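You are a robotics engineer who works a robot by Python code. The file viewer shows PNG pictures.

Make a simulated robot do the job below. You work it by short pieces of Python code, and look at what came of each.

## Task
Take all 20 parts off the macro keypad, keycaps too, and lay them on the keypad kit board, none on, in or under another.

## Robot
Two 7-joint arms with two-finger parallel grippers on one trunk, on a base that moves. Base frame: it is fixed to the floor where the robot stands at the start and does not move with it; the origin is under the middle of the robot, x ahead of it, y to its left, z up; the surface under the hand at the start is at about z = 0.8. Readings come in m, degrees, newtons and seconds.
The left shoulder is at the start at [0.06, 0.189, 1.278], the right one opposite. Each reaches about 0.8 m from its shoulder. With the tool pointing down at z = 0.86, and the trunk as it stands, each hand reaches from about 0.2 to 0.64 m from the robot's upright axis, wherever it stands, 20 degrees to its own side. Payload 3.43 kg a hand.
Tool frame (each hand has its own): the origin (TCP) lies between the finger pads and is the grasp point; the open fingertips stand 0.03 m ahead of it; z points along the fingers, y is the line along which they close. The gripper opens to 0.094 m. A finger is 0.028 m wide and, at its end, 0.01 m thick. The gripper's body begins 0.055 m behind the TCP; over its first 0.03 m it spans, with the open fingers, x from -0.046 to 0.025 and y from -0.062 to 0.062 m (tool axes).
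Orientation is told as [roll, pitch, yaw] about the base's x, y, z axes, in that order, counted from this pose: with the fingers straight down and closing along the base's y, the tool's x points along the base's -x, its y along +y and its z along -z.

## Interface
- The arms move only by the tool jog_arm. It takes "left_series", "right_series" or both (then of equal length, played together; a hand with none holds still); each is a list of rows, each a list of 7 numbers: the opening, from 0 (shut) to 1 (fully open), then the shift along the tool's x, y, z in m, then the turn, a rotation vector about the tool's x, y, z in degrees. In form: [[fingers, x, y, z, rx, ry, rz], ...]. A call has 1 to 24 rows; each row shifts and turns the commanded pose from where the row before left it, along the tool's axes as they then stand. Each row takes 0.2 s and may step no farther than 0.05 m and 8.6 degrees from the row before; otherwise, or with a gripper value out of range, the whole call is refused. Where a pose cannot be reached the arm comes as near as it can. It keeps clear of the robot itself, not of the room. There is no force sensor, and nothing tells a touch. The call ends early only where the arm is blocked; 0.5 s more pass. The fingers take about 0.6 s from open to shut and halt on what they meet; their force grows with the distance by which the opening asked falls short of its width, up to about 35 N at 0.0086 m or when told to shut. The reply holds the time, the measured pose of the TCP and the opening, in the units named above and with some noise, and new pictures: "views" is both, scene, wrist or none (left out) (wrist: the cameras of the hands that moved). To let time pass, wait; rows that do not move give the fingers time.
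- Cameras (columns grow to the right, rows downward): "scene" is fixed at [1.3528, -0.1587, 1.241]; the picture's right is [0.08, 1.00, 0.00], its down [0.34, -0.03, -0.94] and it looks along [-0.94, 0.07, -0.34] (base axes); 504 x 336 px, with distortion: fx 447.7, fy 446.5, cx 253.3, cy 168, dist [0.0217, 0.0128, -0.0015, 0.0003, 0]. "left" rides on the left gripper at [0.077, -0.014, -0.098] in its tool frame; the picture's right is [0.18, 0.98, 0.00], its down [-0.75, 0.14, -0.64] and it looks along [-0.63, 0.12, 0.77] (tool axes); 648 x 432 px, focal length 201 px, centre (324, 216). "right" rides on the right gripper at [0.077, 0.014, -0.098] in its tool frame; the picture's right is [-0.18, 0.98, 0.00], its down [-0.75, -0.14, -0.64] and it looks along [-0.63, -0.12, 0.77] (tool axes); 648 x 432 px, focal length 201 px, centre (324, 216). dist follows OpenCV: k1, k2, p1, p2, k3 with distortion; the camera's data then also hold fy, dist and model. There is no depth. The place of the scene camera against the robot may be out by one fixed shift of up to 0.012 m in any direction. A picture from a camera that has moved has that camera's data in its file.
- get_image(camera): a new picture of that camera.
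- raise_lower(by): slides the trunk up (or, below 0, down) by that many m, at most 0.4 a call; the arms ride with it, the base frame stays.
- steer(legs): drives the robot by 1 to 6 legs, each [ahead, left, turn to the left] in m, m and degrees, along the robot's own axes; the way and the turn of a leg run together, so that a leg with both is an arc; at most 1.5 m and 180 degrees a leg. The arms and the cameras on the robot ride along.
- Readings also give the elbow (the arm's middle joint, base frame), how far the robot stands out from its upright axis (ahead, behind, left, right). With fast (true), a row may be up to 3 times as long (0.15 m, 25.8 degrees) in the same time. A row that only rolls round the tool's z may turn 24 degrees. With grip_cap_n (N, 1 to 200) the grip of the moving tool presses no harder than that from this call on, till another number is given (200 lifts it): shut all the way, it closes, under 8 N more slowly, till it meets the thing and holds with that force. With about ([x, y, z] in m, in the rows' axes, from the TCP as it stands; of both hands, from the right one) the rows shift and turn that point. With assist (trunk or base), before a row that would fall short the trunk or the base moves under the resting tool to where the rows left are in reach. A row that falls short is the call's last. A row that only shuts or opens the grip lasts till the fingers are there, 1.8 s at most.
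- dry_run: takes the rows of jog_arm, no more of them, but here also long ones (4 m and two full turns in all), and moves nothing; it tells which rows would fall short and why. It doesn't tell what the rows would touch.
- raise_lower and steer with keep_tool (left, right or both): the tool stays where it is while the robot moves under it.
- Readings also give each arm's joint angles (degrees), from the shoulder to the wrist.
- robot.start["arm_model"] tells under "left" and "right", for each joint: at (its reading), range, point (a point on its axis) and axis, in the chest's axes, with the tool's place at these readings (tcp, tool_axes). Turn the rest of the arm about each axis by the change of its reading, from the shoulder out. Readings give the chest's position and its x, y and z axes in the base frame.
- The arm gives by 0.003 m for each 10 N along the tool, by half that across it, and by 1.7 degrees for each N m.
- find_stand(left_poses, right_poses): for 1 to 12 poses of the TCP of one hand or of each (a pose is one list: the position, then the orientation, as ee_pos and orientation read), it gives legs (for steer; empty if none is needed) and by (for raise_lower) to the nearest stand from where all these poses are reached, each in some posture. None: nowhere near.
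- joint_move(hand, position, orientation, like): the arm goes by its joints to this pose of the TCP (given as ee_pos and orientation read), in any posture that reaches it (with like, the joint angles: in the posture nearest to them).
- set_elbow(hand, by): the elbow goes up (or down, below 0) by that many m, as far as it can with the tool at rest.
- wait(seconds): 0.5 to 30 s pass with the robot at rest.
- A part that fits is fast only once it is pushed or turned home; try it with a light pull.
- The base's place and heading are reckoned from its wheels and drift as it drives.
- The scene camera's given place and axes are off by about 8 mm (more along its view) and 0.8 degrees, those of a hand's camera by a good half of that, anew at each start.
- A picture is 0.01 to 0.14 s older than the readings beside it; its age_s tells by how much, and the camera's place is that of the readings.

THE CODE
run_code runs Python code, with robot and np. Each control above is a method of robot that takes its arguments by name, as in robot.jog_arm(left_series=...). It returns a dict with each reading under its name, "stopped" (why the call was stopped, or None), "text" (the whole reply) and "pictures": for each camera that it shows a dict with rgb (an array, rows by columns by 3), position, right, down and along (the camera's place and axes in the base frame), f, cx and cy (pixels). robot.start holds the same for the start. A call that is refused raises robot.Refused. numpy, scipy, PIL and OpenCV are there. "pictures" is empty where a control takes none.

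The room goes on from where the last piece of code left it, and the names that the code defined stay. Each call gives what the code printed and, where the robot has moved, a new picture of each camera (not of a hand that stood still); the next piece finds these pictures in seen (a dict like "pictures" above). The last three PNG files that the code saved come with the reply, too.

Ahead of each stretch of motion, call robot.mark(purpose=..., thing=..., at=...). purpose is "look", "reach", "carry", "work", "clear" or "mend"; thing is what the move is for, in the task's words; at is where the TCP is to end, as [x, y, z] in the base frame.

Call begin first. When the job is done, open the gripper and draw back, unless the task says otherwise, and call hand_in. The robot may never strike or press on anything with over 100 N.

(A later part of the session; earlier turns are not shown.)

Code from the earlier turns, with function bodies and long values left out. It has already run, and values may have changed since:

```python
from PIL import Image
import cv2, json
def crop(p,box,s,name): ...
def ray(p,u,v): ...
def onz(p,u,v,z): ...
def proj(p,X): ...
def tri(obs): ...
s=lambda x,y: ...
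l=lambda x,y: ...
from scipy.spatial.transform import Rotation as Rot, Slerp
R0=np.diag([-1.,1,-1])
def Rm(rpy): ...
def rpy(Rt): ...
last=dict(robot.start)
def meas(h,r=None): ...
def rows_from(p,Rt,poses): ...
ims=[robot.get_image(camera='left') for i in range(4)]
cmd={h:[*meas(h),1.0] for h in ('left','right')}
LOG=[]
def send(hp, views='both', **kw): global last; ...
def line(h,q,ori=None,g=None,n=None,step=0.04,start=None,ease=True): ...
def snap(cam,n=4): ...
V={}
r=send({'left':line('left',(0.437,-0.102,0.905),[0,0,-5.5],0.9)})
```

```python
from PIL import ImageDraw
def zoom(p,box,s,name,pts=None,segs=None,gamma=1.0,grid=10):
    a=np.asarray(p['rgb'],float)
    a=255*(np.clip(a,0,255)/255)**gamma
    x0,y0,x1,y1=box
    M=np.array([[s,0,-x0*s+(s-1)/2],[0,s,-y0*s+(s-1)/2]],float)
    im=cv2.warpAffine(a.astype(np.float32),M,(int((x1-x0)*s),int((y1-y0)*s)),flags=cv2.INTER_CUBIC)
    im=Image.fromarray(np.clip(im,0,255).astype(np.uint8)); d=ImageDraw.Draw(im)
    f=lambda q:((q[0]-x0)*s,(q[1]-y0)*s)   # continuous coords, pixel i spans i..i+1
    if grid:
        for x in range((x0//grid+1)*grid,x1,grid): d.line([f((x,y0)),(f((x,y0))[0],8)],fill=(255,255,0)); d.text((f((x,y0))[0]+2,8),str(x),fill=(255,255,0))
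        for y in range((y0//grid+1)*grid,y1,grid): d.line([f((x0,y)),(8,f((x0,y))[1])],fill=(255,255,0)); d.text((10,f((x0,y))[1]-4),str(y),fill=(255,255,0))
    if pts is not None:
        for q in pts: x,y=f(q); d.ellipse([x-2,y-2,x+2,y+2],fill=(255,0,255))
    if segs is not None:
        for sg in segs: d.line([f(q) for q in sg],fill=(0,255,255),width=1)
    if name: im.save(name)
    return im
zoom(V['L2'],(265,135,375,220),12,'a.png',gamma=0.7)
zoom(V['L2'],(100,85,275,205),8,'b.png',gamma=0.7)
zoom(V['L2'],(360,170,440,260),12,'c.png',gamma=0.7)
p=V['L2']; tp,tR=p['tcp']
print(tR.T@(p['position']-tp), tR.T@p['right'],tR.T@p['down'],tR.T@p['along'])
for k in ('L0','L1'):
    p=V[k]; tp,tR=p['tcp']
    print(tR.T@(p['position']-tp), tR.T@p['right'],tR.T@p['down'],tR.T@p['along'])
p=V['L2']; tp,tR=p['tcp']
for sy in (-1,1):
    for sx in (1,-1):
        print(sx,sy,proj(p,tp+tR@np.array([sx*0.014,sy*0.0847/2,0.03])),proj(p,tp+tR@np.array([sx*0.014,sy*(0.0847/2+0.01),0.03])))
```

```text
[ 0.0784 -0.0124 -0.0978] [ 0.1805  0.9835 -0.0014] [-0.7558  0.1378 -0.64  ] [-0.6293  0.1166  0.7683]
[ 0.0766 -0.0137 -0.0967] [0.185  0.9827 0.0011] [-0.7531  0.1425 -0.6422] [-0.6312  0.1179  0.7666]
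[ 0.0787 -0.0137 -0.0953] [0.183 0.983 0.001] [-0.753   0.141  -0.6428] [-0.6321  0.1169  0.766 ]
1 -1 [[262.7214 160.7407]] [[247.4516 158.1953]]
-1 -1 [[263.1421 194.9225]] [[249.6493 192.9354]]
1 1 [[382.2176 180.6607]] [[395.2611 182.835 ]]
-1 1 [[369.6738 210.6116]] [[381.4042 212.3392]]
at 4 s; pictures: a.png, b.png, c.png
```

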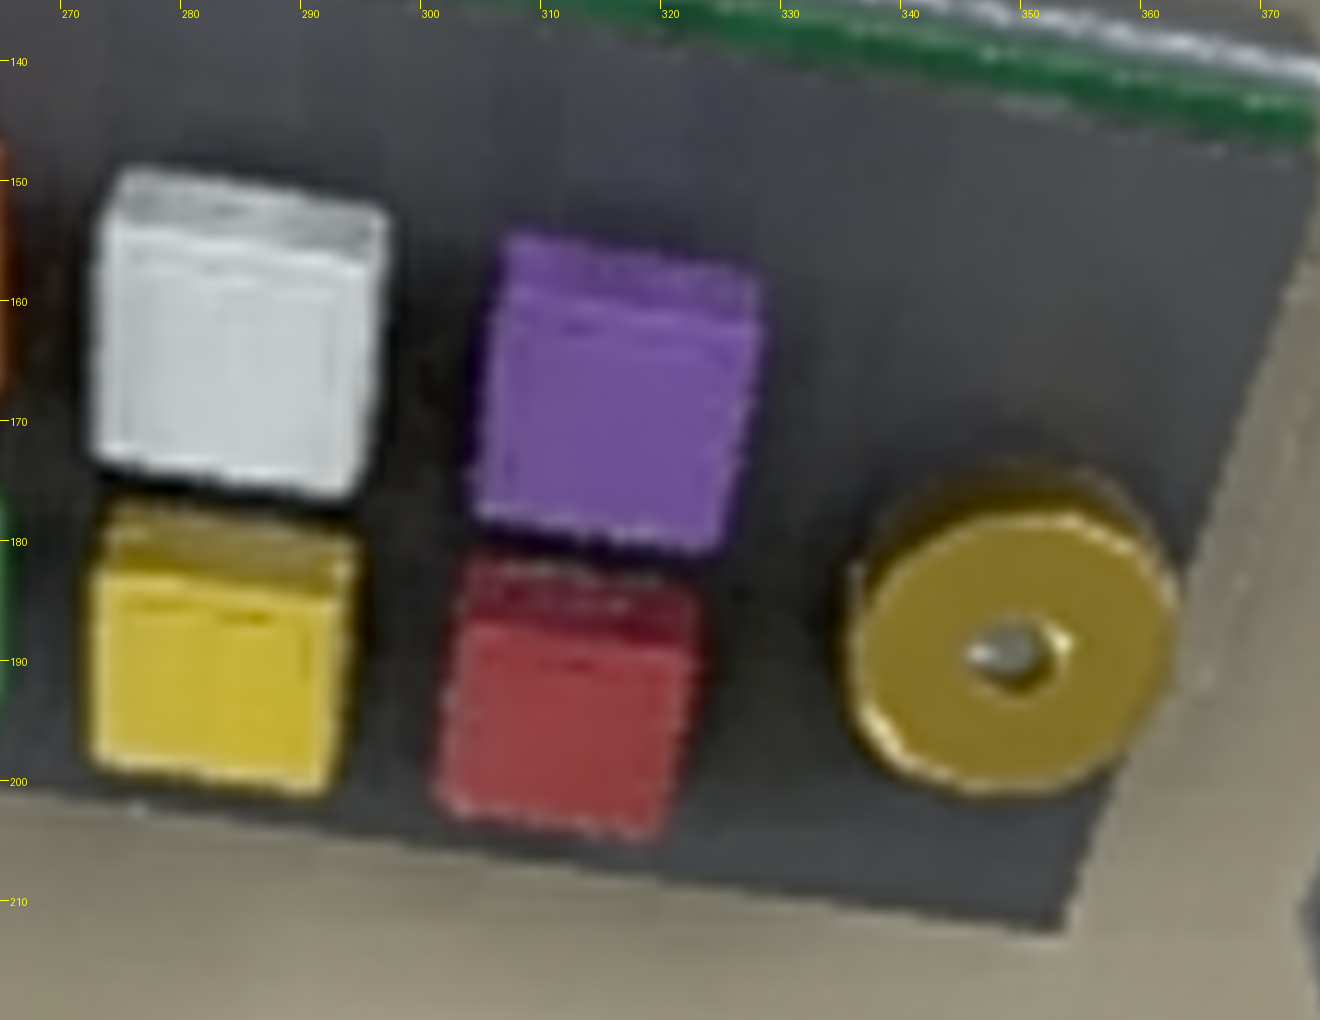

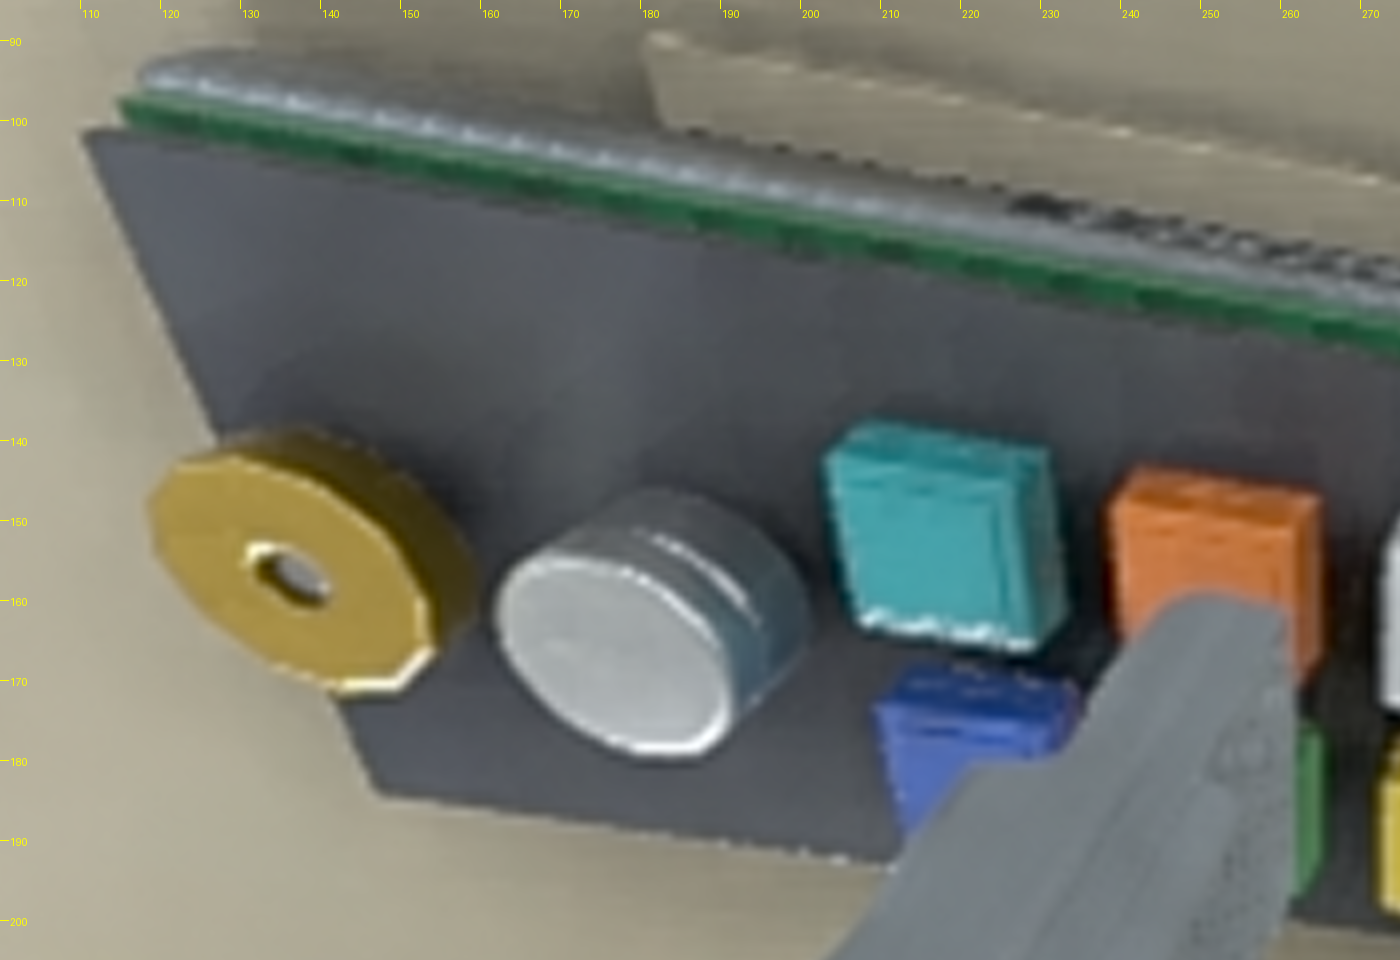

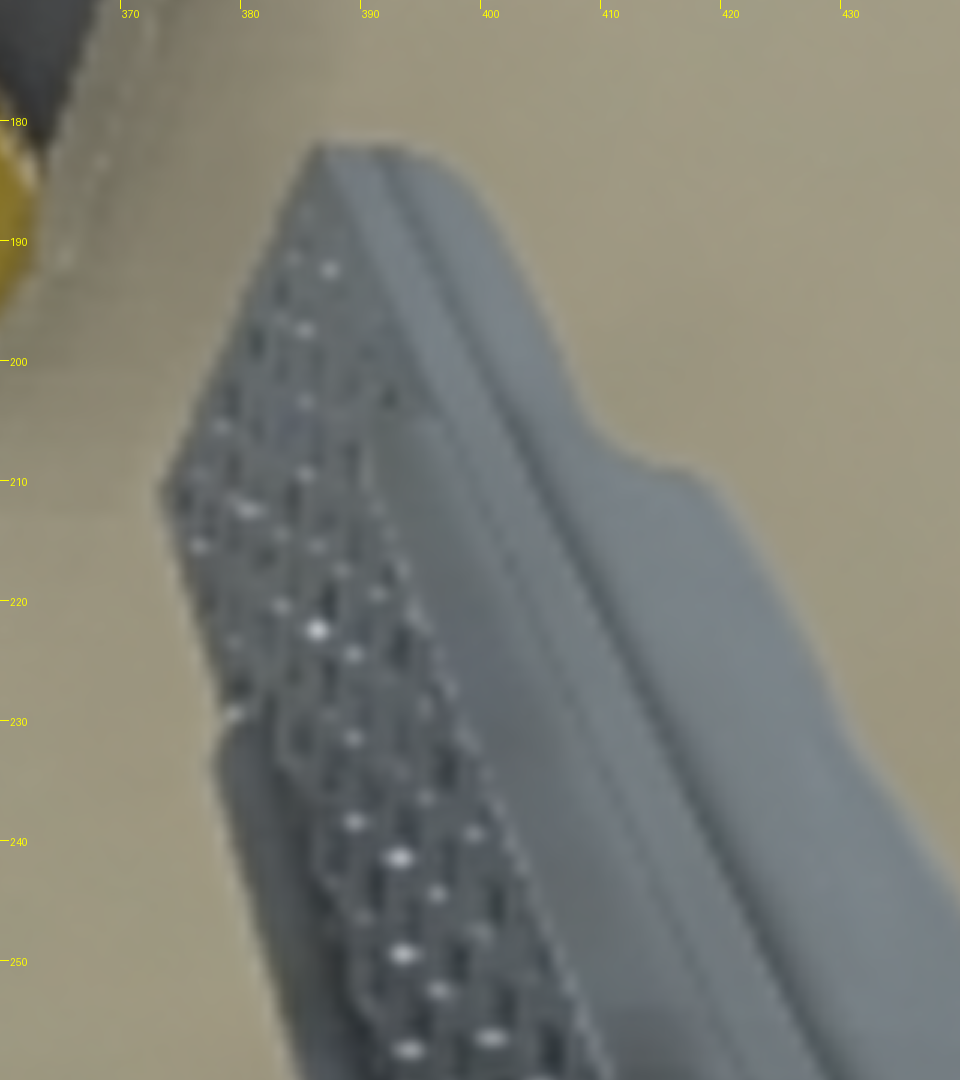

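```python
from scipy.optimize import least_squares
NOM={'left':(np.array([0.077,-0.014,-0.098]),np.array([[0.184,0.983,0.0],[-0.754,0.141,-0.642],[-0.631,0.118,0.767]])),
     'right':(np.array([0.077,0.014,-0.098]),np.array([[-0.184,0.983,0.0],[-0.754,-0.141,-0.642],[-0.631,-0.118,0.767]]))}
for h in NOM:
    U,_,Vt=np.linalg.svd(NOM[h][1]); NOM[h]=(NOM[h][0],(U@Vt).T)   # columns right,down,along in tool axes
def camfrom(tp,tR,he,h='left'):
    c=NOM[h][0]+he[:3]; Rc=Rot.from_rotvec(he[3:]).as_matrix()@NOM[h][1]
    Rw=tR@Rc
    return dict(position=tp+tR@c,right=Rw[:,0],down=Rw[:,1],along=Rw[:,2],f=200.9,cx=324.,cy=216.)
A=lambda x,y:(265+x/12,135+y/12); B=lambda x,y:(100+x/8,85+y/8); C1=lambda x,y:(100+x/4,20+y/4); C0=lambda x,y:(120+x/6,40+y/6)
# keypad frame: u = depth (away from robot), v = along (left), origin midway between the studs
names=['x','y','yaw','zp','Lh','Wh','vn','zn','vk','zk','v0','pv','pu','hw','zt','zb']
x0=np.array([0.4455,-0.162,-5.5,0.836,0.102,0.038,0.088,0.85,-0.054,0.857,0.056,0.027,0.027,0.009,0.85,0.843])
def KW(m,u,v,z):
    a=np.radians(m['yaw']); return np.array([m['x']+u*np.cos(a)-v*np.sin(a),m['y']+u*np.sin(a)+v*np.cos(a),z])
KEYS={'purple':(0,0),'red':(1,0),'white':(0,1),'yellow':(1,1),'orange':(0,2),'green':(1,2),'teal':(0,3),'blue':(1,3)}
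def keyuv(m,k): i,j=KEYS[k]; return (i-0.5)*m['pu'], m['v0']-j*m['pv']
def feat(m,f):
    if f[0]=='pl': return KW(m,f[1]*m['Wh'],f[2]*m['Lh'],m['zp'])
    if f[0]=='nut': return KW(m,0,f[1]*m['vn'],m['zn'])
    if f[0]=='knob': return KW(m,0,m['vk'],m['zk'])
    u,v=keyuv(m,f[0]); return KW(m,u+f[1]*m['hw'],v+f[2]*m['hw'],m['zt'] if len(f)==3 else m['zb'])
OBS={'L2':[(('pl',-1,-1),B(80,133)),(('pl',1,-1),B(378,795)),(('pl',1,1),A(1065,935)),(('pl',-1,1),(375,148)),(('nut',1),A(1015,655)),(('nut',-1),B(288,573)),(('knob',),B(615,655))],
 'L1':[(('pl',-1,-1),C1(218,286)),(('pl',-1,1),C1(955,421)),(('pl',1,1),C1(912,631)),(('pl',1,-1),C1(294,534)),(('nut',-1),C1(279,441)),(('nut',1),C1(887,546)),(('knob',),C1(396,469))],
 'L0':[(('pl',-1,-1),C0(90,113)),(('pl',-1,1),C0(880,343)),(('pl',1,1),C0(860,582)),(('pl',1,-1),C0(165,400)),(('nut',-1),C0(148,286)),(('nut',1),C0(808,470)),(('knob',),C0(268,325))]}
for k,F,q in [('white',A,[(100,222),(387,260),(352,498),(92,462),(118,168),(390,208)]),('purple',A,[(495,288),(765,325),(718,556),(470,518),(505,230),(762,265)]),('yellow',A,[(90,570),(348,600),(328,798),(90,768),(103,503),(362,540)]),('red',A,[(455,618),(700,650),(660,843),(432,812),(465,550),(703,585)]),('teal',B,[(824,455),(1015,488),(1030,653),(850,628)])]:
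    for c,w in zip([(-1,-1),(-1,1),(1,1),(1,-1),(-1,-1,0),(-1,1,0)],q): OBS['L2'].append(((k,*c),F(*w)))
FING=[((0.014,0.0847/2,0.03),(360+318/12,170+145/12)),((-0.014,0.0847/2,0.03),(360+158/12,170+490/12))]
zoom(V['L2'],(215,150,285,260),10,'a.png',gamma=0.8)
zoom(V['L1'],(205,105,345,180),10,'b.png',gamma=0.7)
zoom(V['S0'],(165,180,280,222),12,'c.png',gamma=0.6)
def res(z):
    m=dict(zip(names,z[:16])); he=z[16:22]; out=[he[:3]/0.004,he[3:]/0.008]
    for i,k in enumerate(OBS):
        d=z[22+6*i:28+6*i]; tp,tR=V[k]['tcp']
        c=camfrom(tp+d[:3],Rot.from_rotvec(d[3:]).as_matrix()@tR,he)
        out+= [d[:3]/0.0008,d[3:]/0.002]
        out.append(((proj(c,np.array([feat(m,f) for f,_ in OBS[k]]))-np.array([q for _,q in OBS[k]]))/0.4).ravel())
    c=camfrom(np.zeros(3),np.eye(3),he)
    out.append(((proj(c,np.array([f for f,_ in FING]))-np.array([q for _,q in FING]))/0.5).ravel())
    return np.concatenate(out)
sol=least_squares(res,np.r_[x0,np.zeros(6+18)],x_scale='jac'); z=sol.x
M=dict(zip(names,z[:16])); HE={'left':z[16:22]}
print({k:round(v,4) for k,v in M.items()}); print(z[16:19]*1e3,np.degrees(z[19:22])); print(z[22:].reshape(-1,6)*1e3); print(np.sqrt(np.mean(sol.fun**2)), sol.fun[-4:])
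print(np.sqrt(np.diag(np.linalg.inv(sol.jac.T@sol.jac)))[:22]*1e3)
```

```text
{'x': np.float64(0.445), 'y': np.float64(-0.1688), 'yaw': np.float64(-4.0264), 'zp': np.float64(0.8354), 'Lh': np.float64(0.1042), 'Wh': np.float64(0.036), 'vn': np.float64(0.0902), 'zn': np.float64(0.8496), 'vk': np.float64(-0.0561), 'zk': np.float64(0.8547), 'v0': np.float64(0.0567), 'pv': np.float64(0.0272), 'pu': np.float64(0.0268), 'hw': np.float64(0.0093), 'zt': np.float64(0.8494), 'zb': np.float64(0.84)}
[ 1.7758 -2.1201 -2.2589] [ 0.4554  0.2742 -0.4266]
[[-0.4797  0.0933 -0.2995  0.4722  0.6363 -0.9647]
 [ 0.026   0.084   0.2512 -0.3978  0.439   1.0526]
 [ 0.4537 -0.1773  0.0484 -0.4444 -0.6774  0.3118]]
0.8457938660500034 [-0.2054 -0.5553  0.2108  0.6267]
[  1.8244   1.2831 376.219    2.721    0.6563   0.2525   0.595    2.684    0.506    2.721    0.4763   0.1893   0.2406   0.0794   2.6769   2.7182   1.4066
   1.2065   2.2139   3.1643   3.8115   6.1869]
at 4 s; pictures: a.png, b.png, c.png
```

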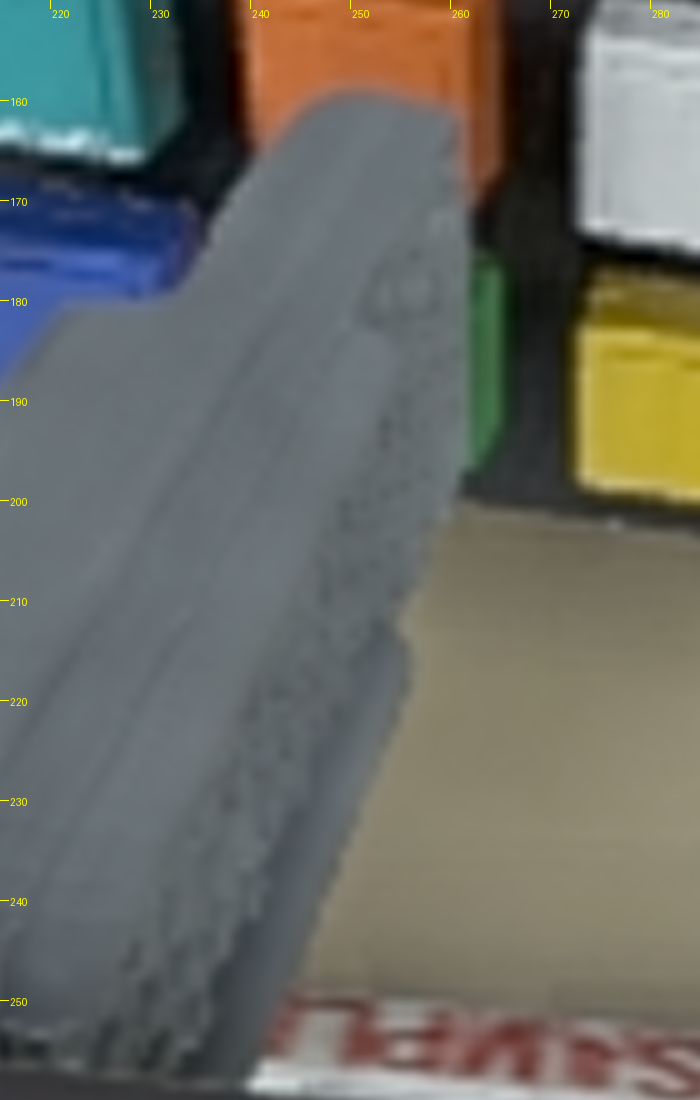

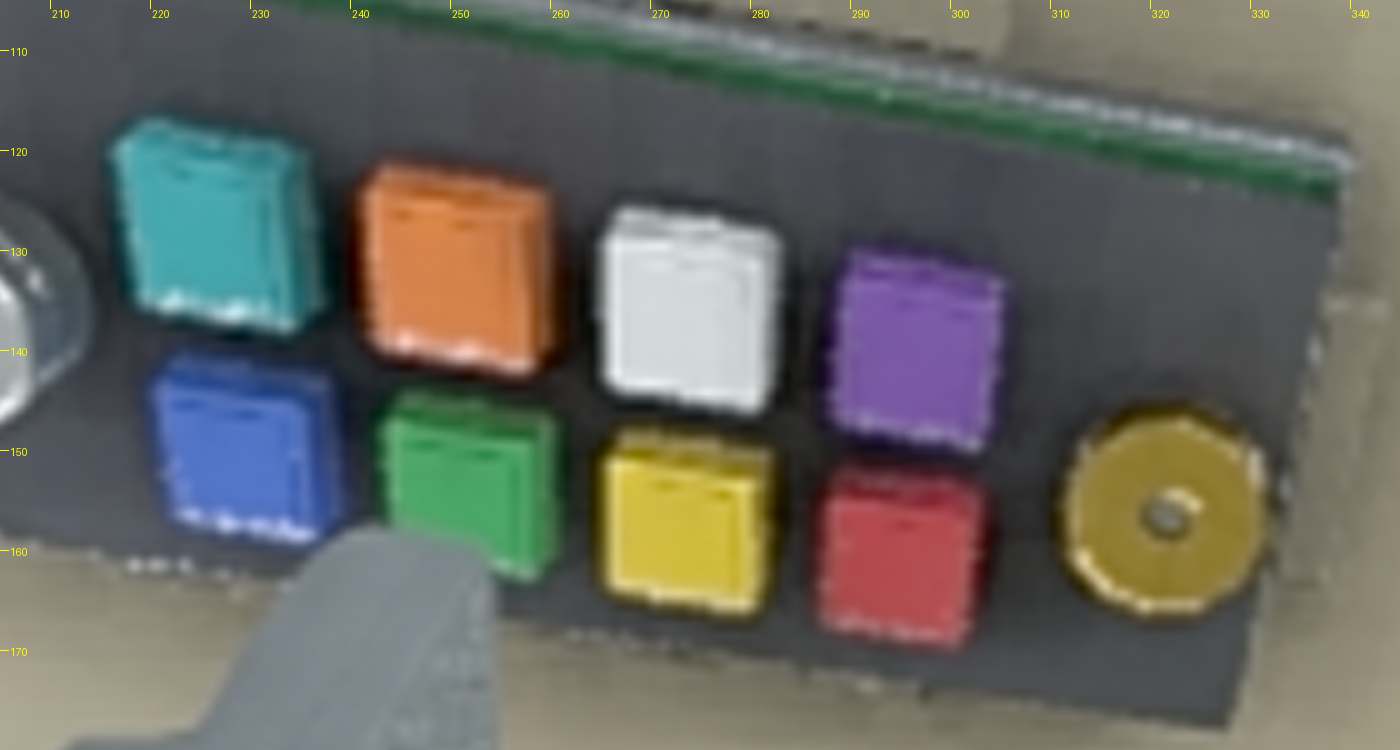

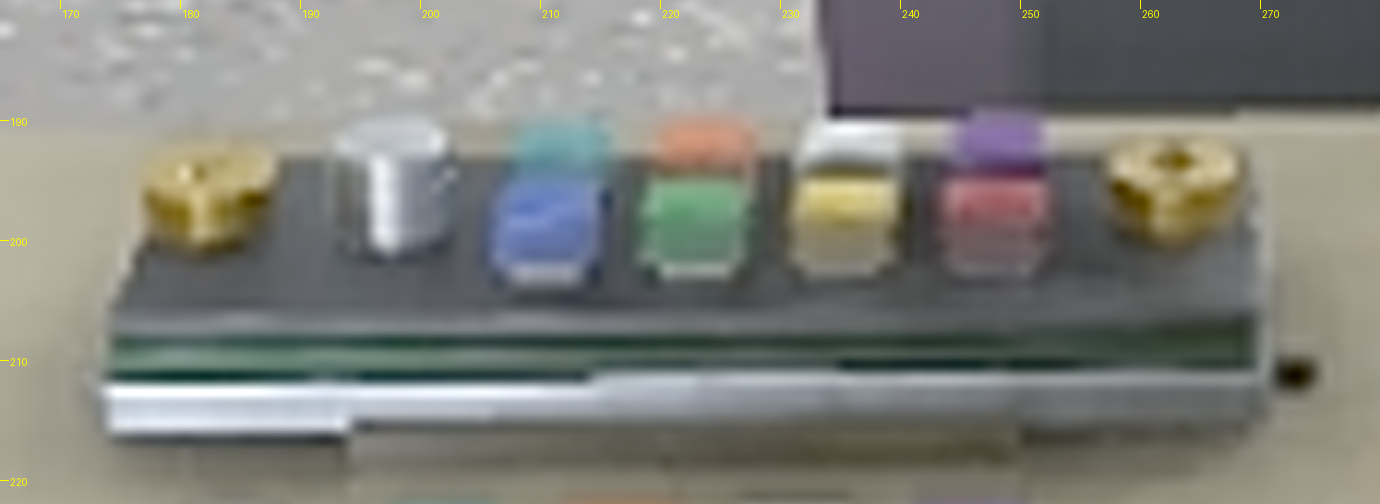

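```python
for q in [(275,88),(440,70),(437,103),(100,93),(90,72)]: print(q,onz(V['R0'],*q,0.0))
for q in [(365,44),(455,12),(343,20)]: print('base',q,onz(V['R0'],*q,0.15),onz(V['R0'],*q,0.3))
for q in [(182,133),(648,90)]: print('table',onz(V['R0'],*q,0.8))
print(robot.find_stand(left_poses=[[0.441,-0.225,0.872,0,0,-94],[0.439,-0.259,0.872,0,0,-4],[0.464,-0.203,0.872,0,0,-49],[0.55,0.05,0.84,0,0,-49],[0.42,0.15,0.84,0,0,-49]])['text'])
zoom(V['R0'],(0,0,648,200),2,'a.png',grid=50)
```

```text
(275, 88) [ 0.3107 -0.5718  0.    ]
(440, 70) [0.3896 0.265  0.    ]
(437, 103) [0.5403 0.2752 0.    ]
(100, 93) [ 0.161 -1.494  0.   ]
(90, 72) [ 0.0742 -1.4628  0.    ]
base (365, 44) [ 0.2187 -0.1213  0.15  ] [ 0.2164 -0.1445  0.3   ]
base (455, 12) [0.1885 0.222  0.15  ] [0.1903 0.1515 0.3   ]
base (343, 20) [ 0.1315 -0.2015  0.15  ] [ 0.1412 -0.2136  0.3   ]
table [ 0.2814 -0.6105  0.8   ]
table [0.3717 0.2943 0.8   ]
legs: [[0.075, -0.15, 0.0]]
by: 0.0
at 4 s; pictures: scene, a.png
```

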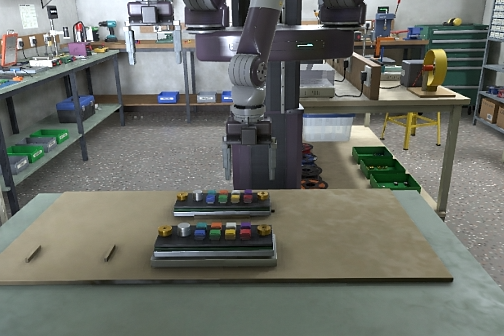

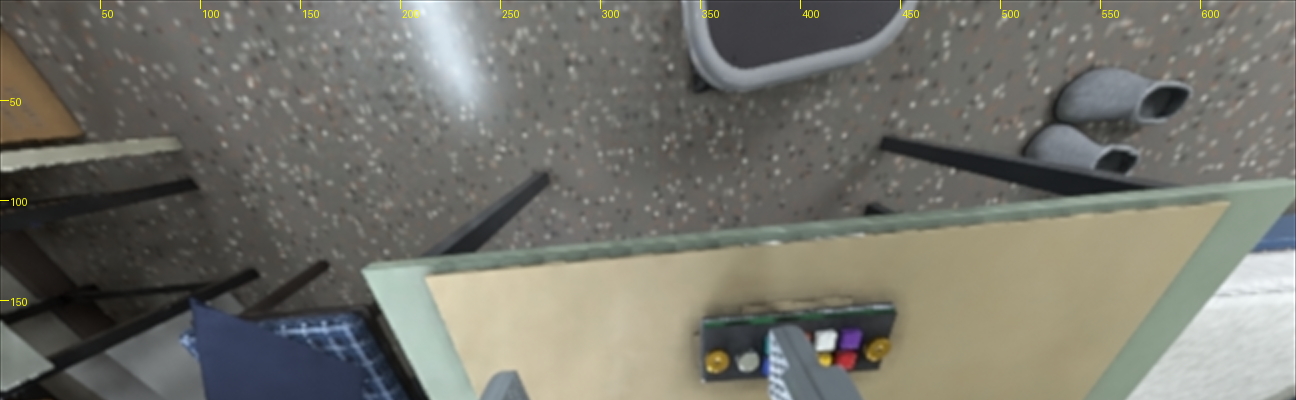

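```python
robot.mark(purpose='reach',thing='knob',at=[0.441,-0.225,0.872])
r=robot.steer(legs=[[0.01,-0.12,0]]); last=r; print(r['text'])
b0=np.array(robot.start['robot x, y, heading']); b1=np.array(r['robot x, y, heading'])
for h in cmd:
    a=b1[2]-b0[2]; Rz=Rot.from_euler('z',a,degrees=True).as_matrix()
    cmd[h][0]=Rz@(cmd[h][0]-np.r_[b0[:2],0])+np.r_[b1[:2],0]; cmd[h][1]=Rz@cmd[h][1]
    print(h,cmd[h][0],meas(h)[0],rpy(cmd[h][1]))
V['L3']=snap('left'); V['S3']=snap('scene',8)
zoom(V['L3'],(220,90,560,270),4,'a.png',gamma=0.8,grid=20)
```

```text
time_s: 6.0
left_ee_pos: [0.4454, -0.2221, 0.9065]
left_orientation: [0.1, 0.1, -5.4]
left_finger_gap: 0.0847
left_joint angles: [-37.7, 66.0, 16.2, 67.5, 0.0, 30.3, 32.2]
left_elbow: [0.314, -0.1216, 1.3317]
right_ee_pos: [0.2902, -0.4261, 1.1405]
right_orientation: [0.1, 0.1, 0.0]
right_finger_gap: 0.0937
right_joint angles: [27.4, 1.4, 19.7, 131.9, 0.0, 27.0, -27.4]
right_elbow: [0.1528, -0.3544, 1.5734]
trunk travel left (down, up): [-0.85, 0.14]
robot x, y, heading: [0.0094, -0.123, 0.4]
stands out: [0.491, 0.232, 0.28, 0.366]
chest position: [0.0112, -0.122, 1.2771]
chest axes: [[1.0, -0.0007, -0.0013], [0.0007, 1.0, 0.001], [0.0013, -0.001, 1.0]]
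left [ 0.4481 -0.219   0.905 ] [ 0.4454 -0.2221  0.9065] [ 0.  0. -5.]
right [ 0.2936 -0.422   1.1415] [ 0.2902 -0.4261  1.1405] [0.  0.  0.5]
at 6 s; pictures: scene, right, left, a.png
```

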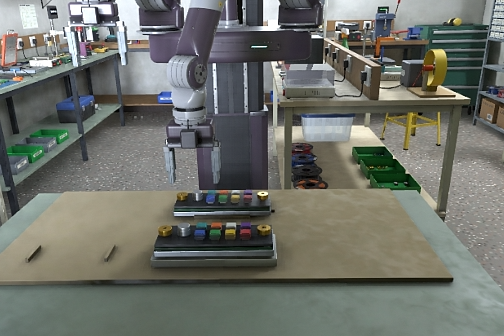

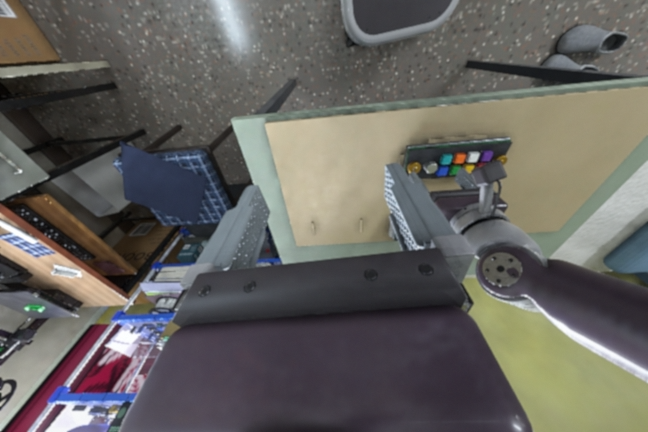

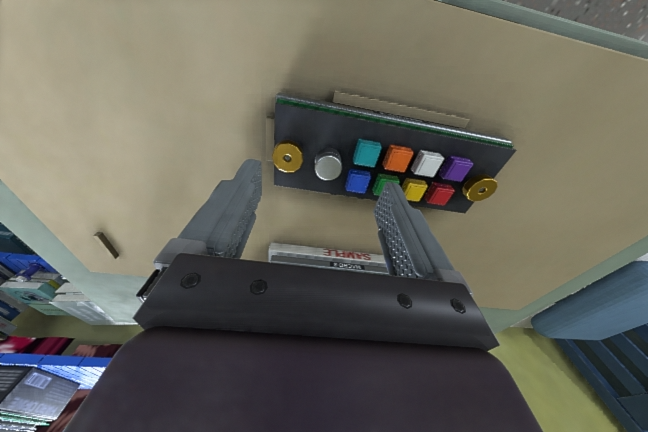

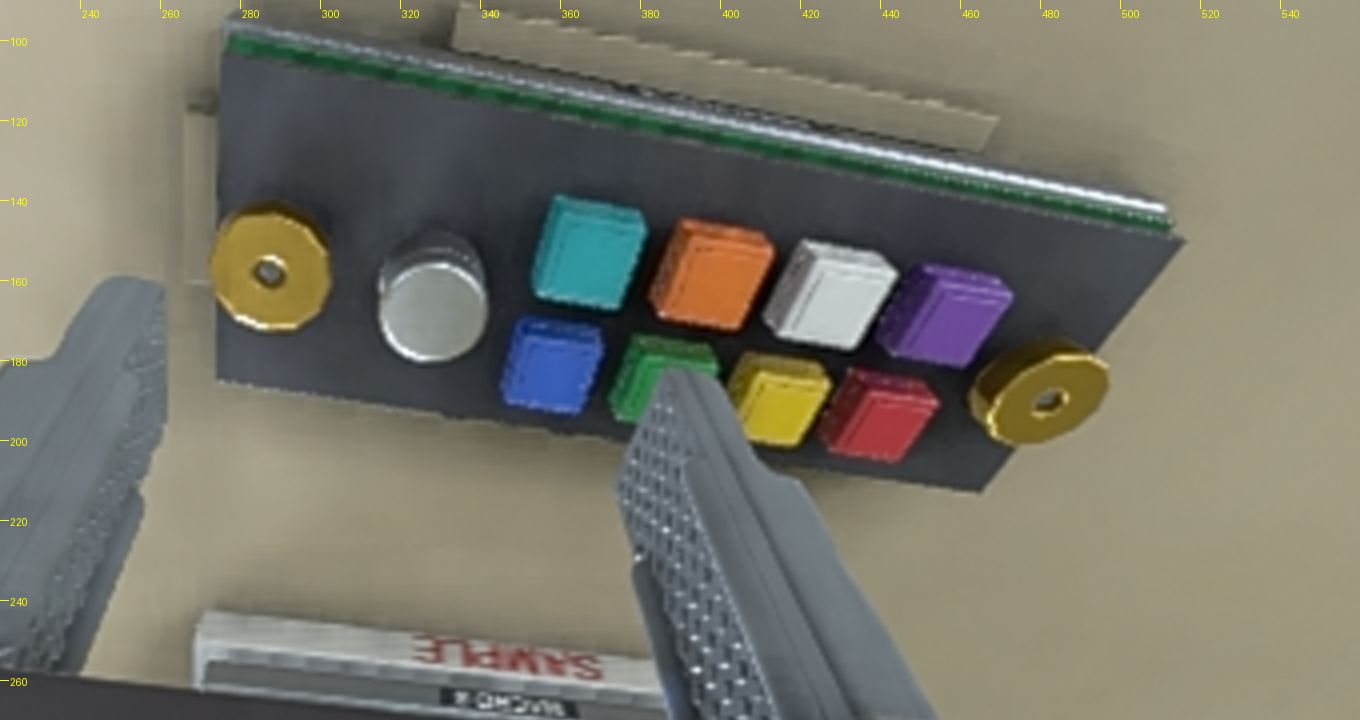

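```python
cmd['left'][0]=np.array([0.4460,-0.2218,0.9055]); cmd['left'][1]=Rm([0,0,-5.5])
cmd['right'][0]=np.array([0.2902,-0.4261,1.1410]); cmd['right'][1]=Rm([0,0,0])
r=send({'left':line('left',(0.441,-0.224,0.895),[0,0,-94],0.40,n=14)})
print(r['left_joint angles'])
V['L4']=snap('left'); V['S4']=snap('scene',8)
zoom(V['L4'],(220,0,440,270),4,'a.png',gamma=0.8,grid=20)
zoom(V['S4'],(160,140,280,230),10,'b.png',gamma=0.8,grid=20)
```

```text
left t 9.3 pos [ 0.4396 -0.2267  0.8965] err mm [-1.4 -2.7  1.5] ori [-0.2, 0.2, -94.2] gap 0.0381 stopped None
[-38.3, 67.0, 17.2, 66.2, -0.1, 29.7, -55.8]
at 9 s; pictures: scene, left, a.png, b.png
```

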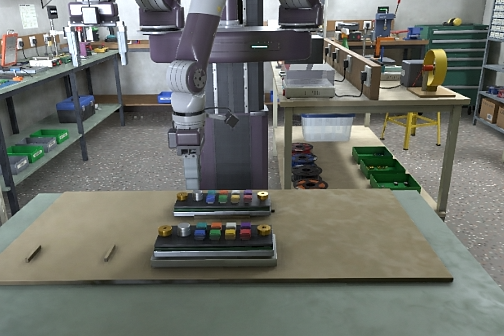

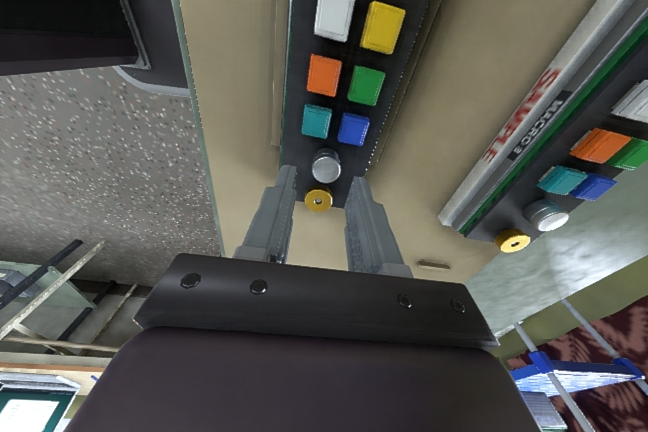

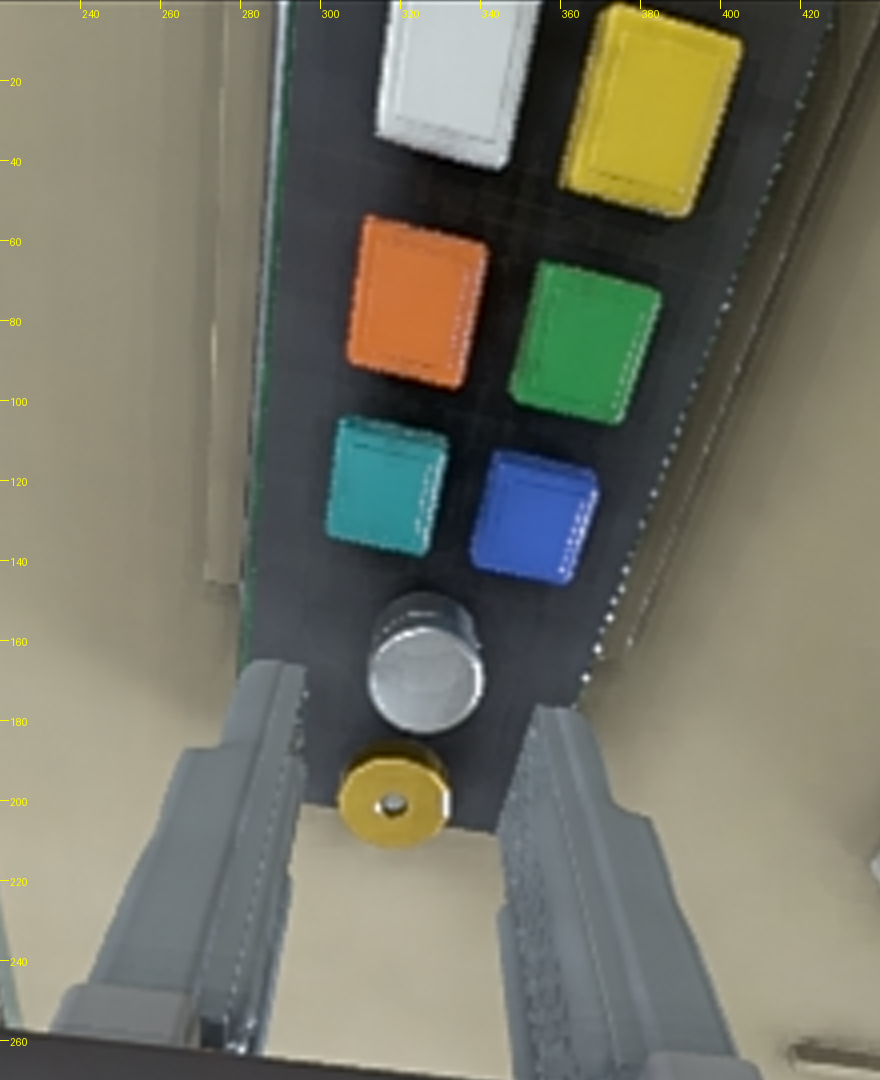

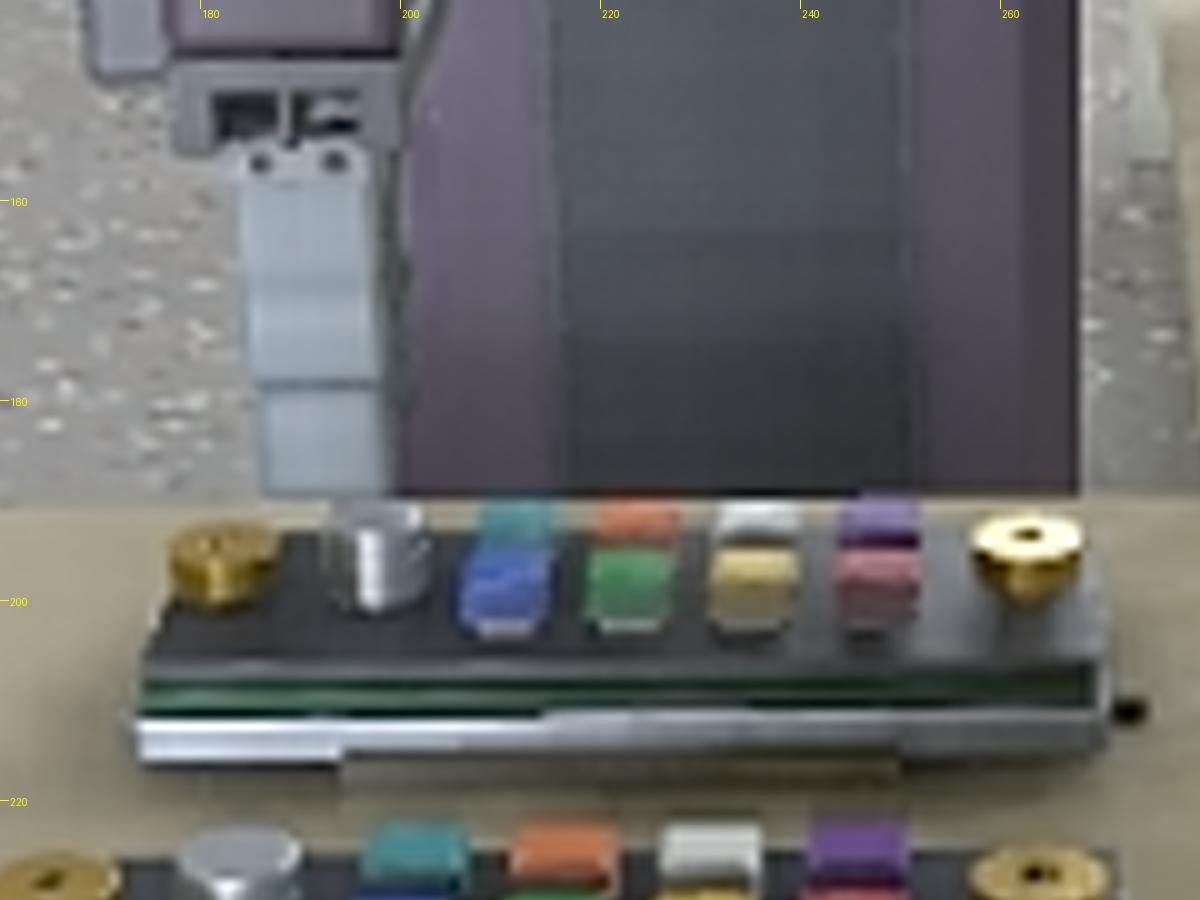

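```python
from scipy.ndimage import map_coordinates, gaussian_filter
from scipy.spatial import ConvexHull
G=dict(zp=0.0,Lh=0.104,Wh=0.036,vn=0.09,zn=0.0142,zn0=0.007,rn=0.012,vk=-0.056,zk=0.0193,zk0=0.003,rk=0.0105,v0=0.0565,p=0.027,hw=0.009,zt=0.014,zb=0.005,fw=0.0137,fg=0.0)
present=set(KEYS)|{'knob','nutL','nutR','plate'}
def kuv(g,k): i,j=KEYS[k]; return (i-0.5)*g['p'], g['v0']-j*g['p']
def boxv(u,v,a,b,z0,z1): return np.array([[u+i*a,v+j*b,z] for z in (z0,z1) for i,j in ((-1,-1),(-1,1),(1,1),(1,-1))])
def cylv(u,v,r,z0,z1,n=20):
    t=np.arange(n)*2*np.pi/n
    return np.vstack([np.c_[u+r*np.cos(t),v+r*np.sin(t),np.full(n,z)] for z in (z0,z1)])
def solids(g,pres):
    s={}
    for k in KEYS:
        if k in pres: s[k]=boxv(*kuv(g,k),g['hw'],g['hw'],g['zb'],g['zt'])
        elif 'sw_'+k in pres and 'sw' in g: s['sw_'+k]=boxv(*kuv(g,k),g['sw'],g['sw'],g['zs0'],g['zs'])
    if 'knob' in pres: s['knob']=cylv(0,g['vk'],g['rk'],g['zk0'],g['zk'])
    if 'nutL' in pres: s['nutL']=cylv(0,g['vn'],g['rn'],g['zn0'],g['zn'])
    if 'nutR' in pres: s['nutR']=cylv(0,-g['vn'],g['rn'],g['zn0'],g['zn'])
    s['plate']=boxv(0,0,g['Wh'],g['Lh'],0,0)[:4]
    return s
def K2W(kp,X):
    return np.atleast_2d(X)@Rot.from_euler('z',kp[3],degrees=True).as_matrix().T+kp[:3]
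def fingv(g,gap):
    out={}
    for sy in (-1,1):
        y=sy*(gap/2+g['fg']); w=g['fw']
        out[sy]=np.array([[w,y+sy*0.005,0.03],[w,y,0.03],[-w,y,0.03],[-w,y,0.015]])
    return out
def handmask(he,gap,h='left',extra=None):
    c=camfrom(np.zeros(3),np.eye(3),he,h); m=np.zeros((432,648),np.uint8)
    for sy in (-1,1):
        for t,z0,z1 in ((0.011,0.031,0.0),(0.018,0.011,-0.06)):
            q=proj(c,boxv(0,sy*(gap/2+t/2-0.0005),0.015,t/2+0.0005,z0,z1))
            cv2.fillConvexPoly(m,cv2.convexHull(np.round(q-0.5).astype(np.int32)),1)
    if extra is not None: cv2.fillConvexPoly(m,cv2.convexHull(np.round(proj(c,extra)-0.5).astype(np.int32)),1)
    pl=np.array([[100,245],[480,282],[520,432],[50,432]],np.int32)
    if h=='right': pl[:,0]=648-pl[:,0]
    cv2.fillPoly(m,[pl],1)
    return cv2.dilate(m,np.ones((5,5),np.uint8))>0
def findedge(img,q,n,rng):
    t=np.arange(-rng-0.5,rng+0.51,0.25); P_=q[None]+t[:,None]*n[None]-0.5
    pr=np.stack([map_coordinates(img[...,c],[P_[:,1],P_[:,0]],order=1,mode='nearest') for c in range(3)],1)
    gr=np.linalg.norm(pr[4:]-pr[:-4],axis=1); tt=t[2:-2]
    i=np.argmax(gr*np.exp(-0.5*(tt/(1.2*rng))**2))
    if i==0 or i==len(tt)-1 or gr[i]<9: return None
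    lo,hi=max(0,i-3),min(len(tt),i+4); w=np.clip(gr[lo:hi]-0.6*gr[i],0,None)
    return float((w*tt[lo:hi]).sum()/w.sum())
def edges(view,cam,kp,g,he,rng=2.5,h='left'):
    img=gaussian_filter(np.asarray(view['rgb'],float),(0.5,0.5,0)); so=solids(g,view['pres'])
    mask=handmask(he,view['gap'],h,view.get('held')); hull={};dist={}
    for k,X in so.items():
        W=K2W(kp,X)
        if ((W-cam['position'])@cam['along']).min()<0.01: continue
        q=proj(cam,W); hv=ConvexHull(q).vertices; hull[k]=(q,hv); dist[k]=np.linalg.norm(W.mean(0)-cam['position'])+(k=='plate')
    E=[]
    for k,(q,hv) in hull.items():
        for a,b in zip(hv,np.roll(hv,-1)):
            d=q[b]-q[a]; Ln=np.linalg.norm(d)
            if Ln<2: continue
            if k=='plate':   # only edges that hide the layers under them
                A3,B3=K2W(kp,so[k][[a,b]]); mid=(A3+B3)/2
                if np.dot((cam['position']-mid)[:2],(mid-kp[:3])[:2])>-0.003*np.linalg.norm((mid-kp[:3])[:2]): continue
            n=np.array([d[1],-d[0]])/Ln; m=max(1,min(int(Ln/3),40))
            for t in (np.arange(m)+0.5)/m:
                if len(q)<=8 and min(t,1-t)*Ln<2.5: continue
                X=so[k][a]*(1-t)+so[k][b]*t; s_=proj(cam,K2W(kp,X))[0]
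                if not(4<s_[0]<644 and 4<s_[1]<428) or mask[int(s_[1]),int(s_[0])]: continue
                if any(k2!=k and k2!='plate' and cv2.pointPolygonTest(q2[h2].astype(np.float32),tuple(map(float,s_)),True)>-2.0 for k2,(q2,h2) in hull.items()): continue
                o=findedge(img,s_,n,rng)
                if o is not None: E.append((k,a,b,t,s_+o*n,n))
    return E
def eres(E,cam,kp,g,pres):
    so=solids(g,pres)
    X=np.array([so[k][a]*(1-t)+so[k][b]*t for k,a,b,t,_,_ in E])
    return ((proj(cam,K2W(kp,X))-np.array([e[4] for e in E]))*np.array([e[5] for e in E])).sum(1)
def fedges(view,he,g,rng=2.0,h='left'):
    img=gaussian_filter(np.asarray(view['rgb'],float),(0.5,0.5,0)); c=camfrom(np.zeros(3),np.eye(3),he,h); E=[]
    for sy,X in fingv(g,view['gap']).items():
        for a,m in ((0,3),(1,9),(2,4)):
            for t in (np.arange(m)+1)/(m+1):
                q=proj(c,np.array([X[a],X[a+1],X[a]*(1-t)+X[a+1]*t])); d=q[1]-q[0]; n=np.array([d[1],-d[0]])/np.linalg.norm(d)
                o=findedge(img,q[2],n,rng)
                if o is not None: E.append((sy,a,t,q[2]+o*n,n))
    return E
def fres(E,he,g,gap,h='left'):
    c=camfrom(np.zeros(3),np.eye(3),he,h); F=fingv(g,gap)
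    X=np.array([F[sy][a]*(1-t)+F[sy][a+1]*t for sy,a,t,_,_ in E])
    return ((proj(c,X)-np.array([e[3] for e in E]))*np.array([e[4] for e in E])).sum(1)
def overlay(view,cam,kp,g,box,s,name,E=None,he=None,gamma=0.8):
    segs=[]
    for k,X in solids(g,view['pres']).items():
        W=K2W(kp,X)
        if ((W-cam['position'])@cam['along']).min()<0.01: continue
        q=proj(cam,W); hv=ConvexHull(q).vertices; segs.append(list(q[np.r_[hv,hv[0]]]))
    if he is not None:
        c=camfrom(np.zeros(3),np.eye(3),he)
        for X in fingv(g,view['gap']).values(): segs.append(list(proj(c,X)))
    return zoom(view,box,s,name,segs=segs,pts=[e[4] for e in E] if E else None,gamma=gamma,grid=20)
def vcam(view,d,he,h='left'):
    tp,tR=view['tcp']; return camfrom(tp+d[:3],Rot.from_rotvec(d[3:]).as_matrix()@tR,he,h)
def soft(r,s): return np.sign(r)*np.sqrt(2*np.log1p(0.5*(r/s)**2))
for k in ('L0','L1','L2','L3','L4'): V[k]['pres']=set(present); V[k]['d']=np.zeros(6)
KP=np.array([M['x'],M['y'],M['zp'],M['yaw']]); he=HE['left']
def pnp(view,kp,g,he,rngs=(6,4,2.5,2),h='left',sp=0.002,sr=0.004):
    d=view.get('d',np.zeros(6)).copy()
    for rng in rngs:
        E=edges(view,vcam(view,d,he,h),kp,g,he,rng,h)
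        f=lambda d:np.r_[soft(eres(E,vcam(view,d,he,h),kp,g,view['pres']),0.2*rng)*0.6,d[:3]/sp,d[3:]/sr]
        d=least_squares(f,d,x_scale=1e-3).x
    view['d']=d; view['E']=E
    e=eres(E,vcam(view,d,he,h),kp,g,view['pres'])
    return d,len(E),np.median(np.abs(e))
for k in ('L0','L1','L2','L3','L4'):
    d,n,e=pnp(V[k],KP,G,he,rngs=(7,5,3,2) if k in('L3','L4') else (3,2)); print(k,d*1e3,n,e)
overlay(V['L4'],vcam(V['L4'],V['L4']['d'],he),KP,G,(250,0,440,240),5,'a.png',V['L4']['E'],he)
overlay(V['L3'],vcam(V['L3'],V['L3']['d'],he),KP,G,(230,90,530,240),5,'b.png',V['L3']['E'],he)
```

```text
L0 [-0.6866  1.3512  0.7518 -1.2264 -0.8631  1.6465] 117 0.30513875444552263
L1 [ 0.3404  0.4088 -2.4339 -4.0633  0.3525  2.0488] 179 0.2581841216979209
L2 [ 0.1917 -0.0254 -1.4654 -2.1177  3.0059 -0.7008] 211 0.24564950041615055
L3 [ 0.9337 -2.8438  1.914  -2.6092  4.0219 -2.7519] 216 0.36969245956779817
L4 [ 3.219   1.4409  0.1022 -1.6044  0.506   6.7258] 128 0.32255159355047347
at 9 s; pictures: a.png, b.png
```

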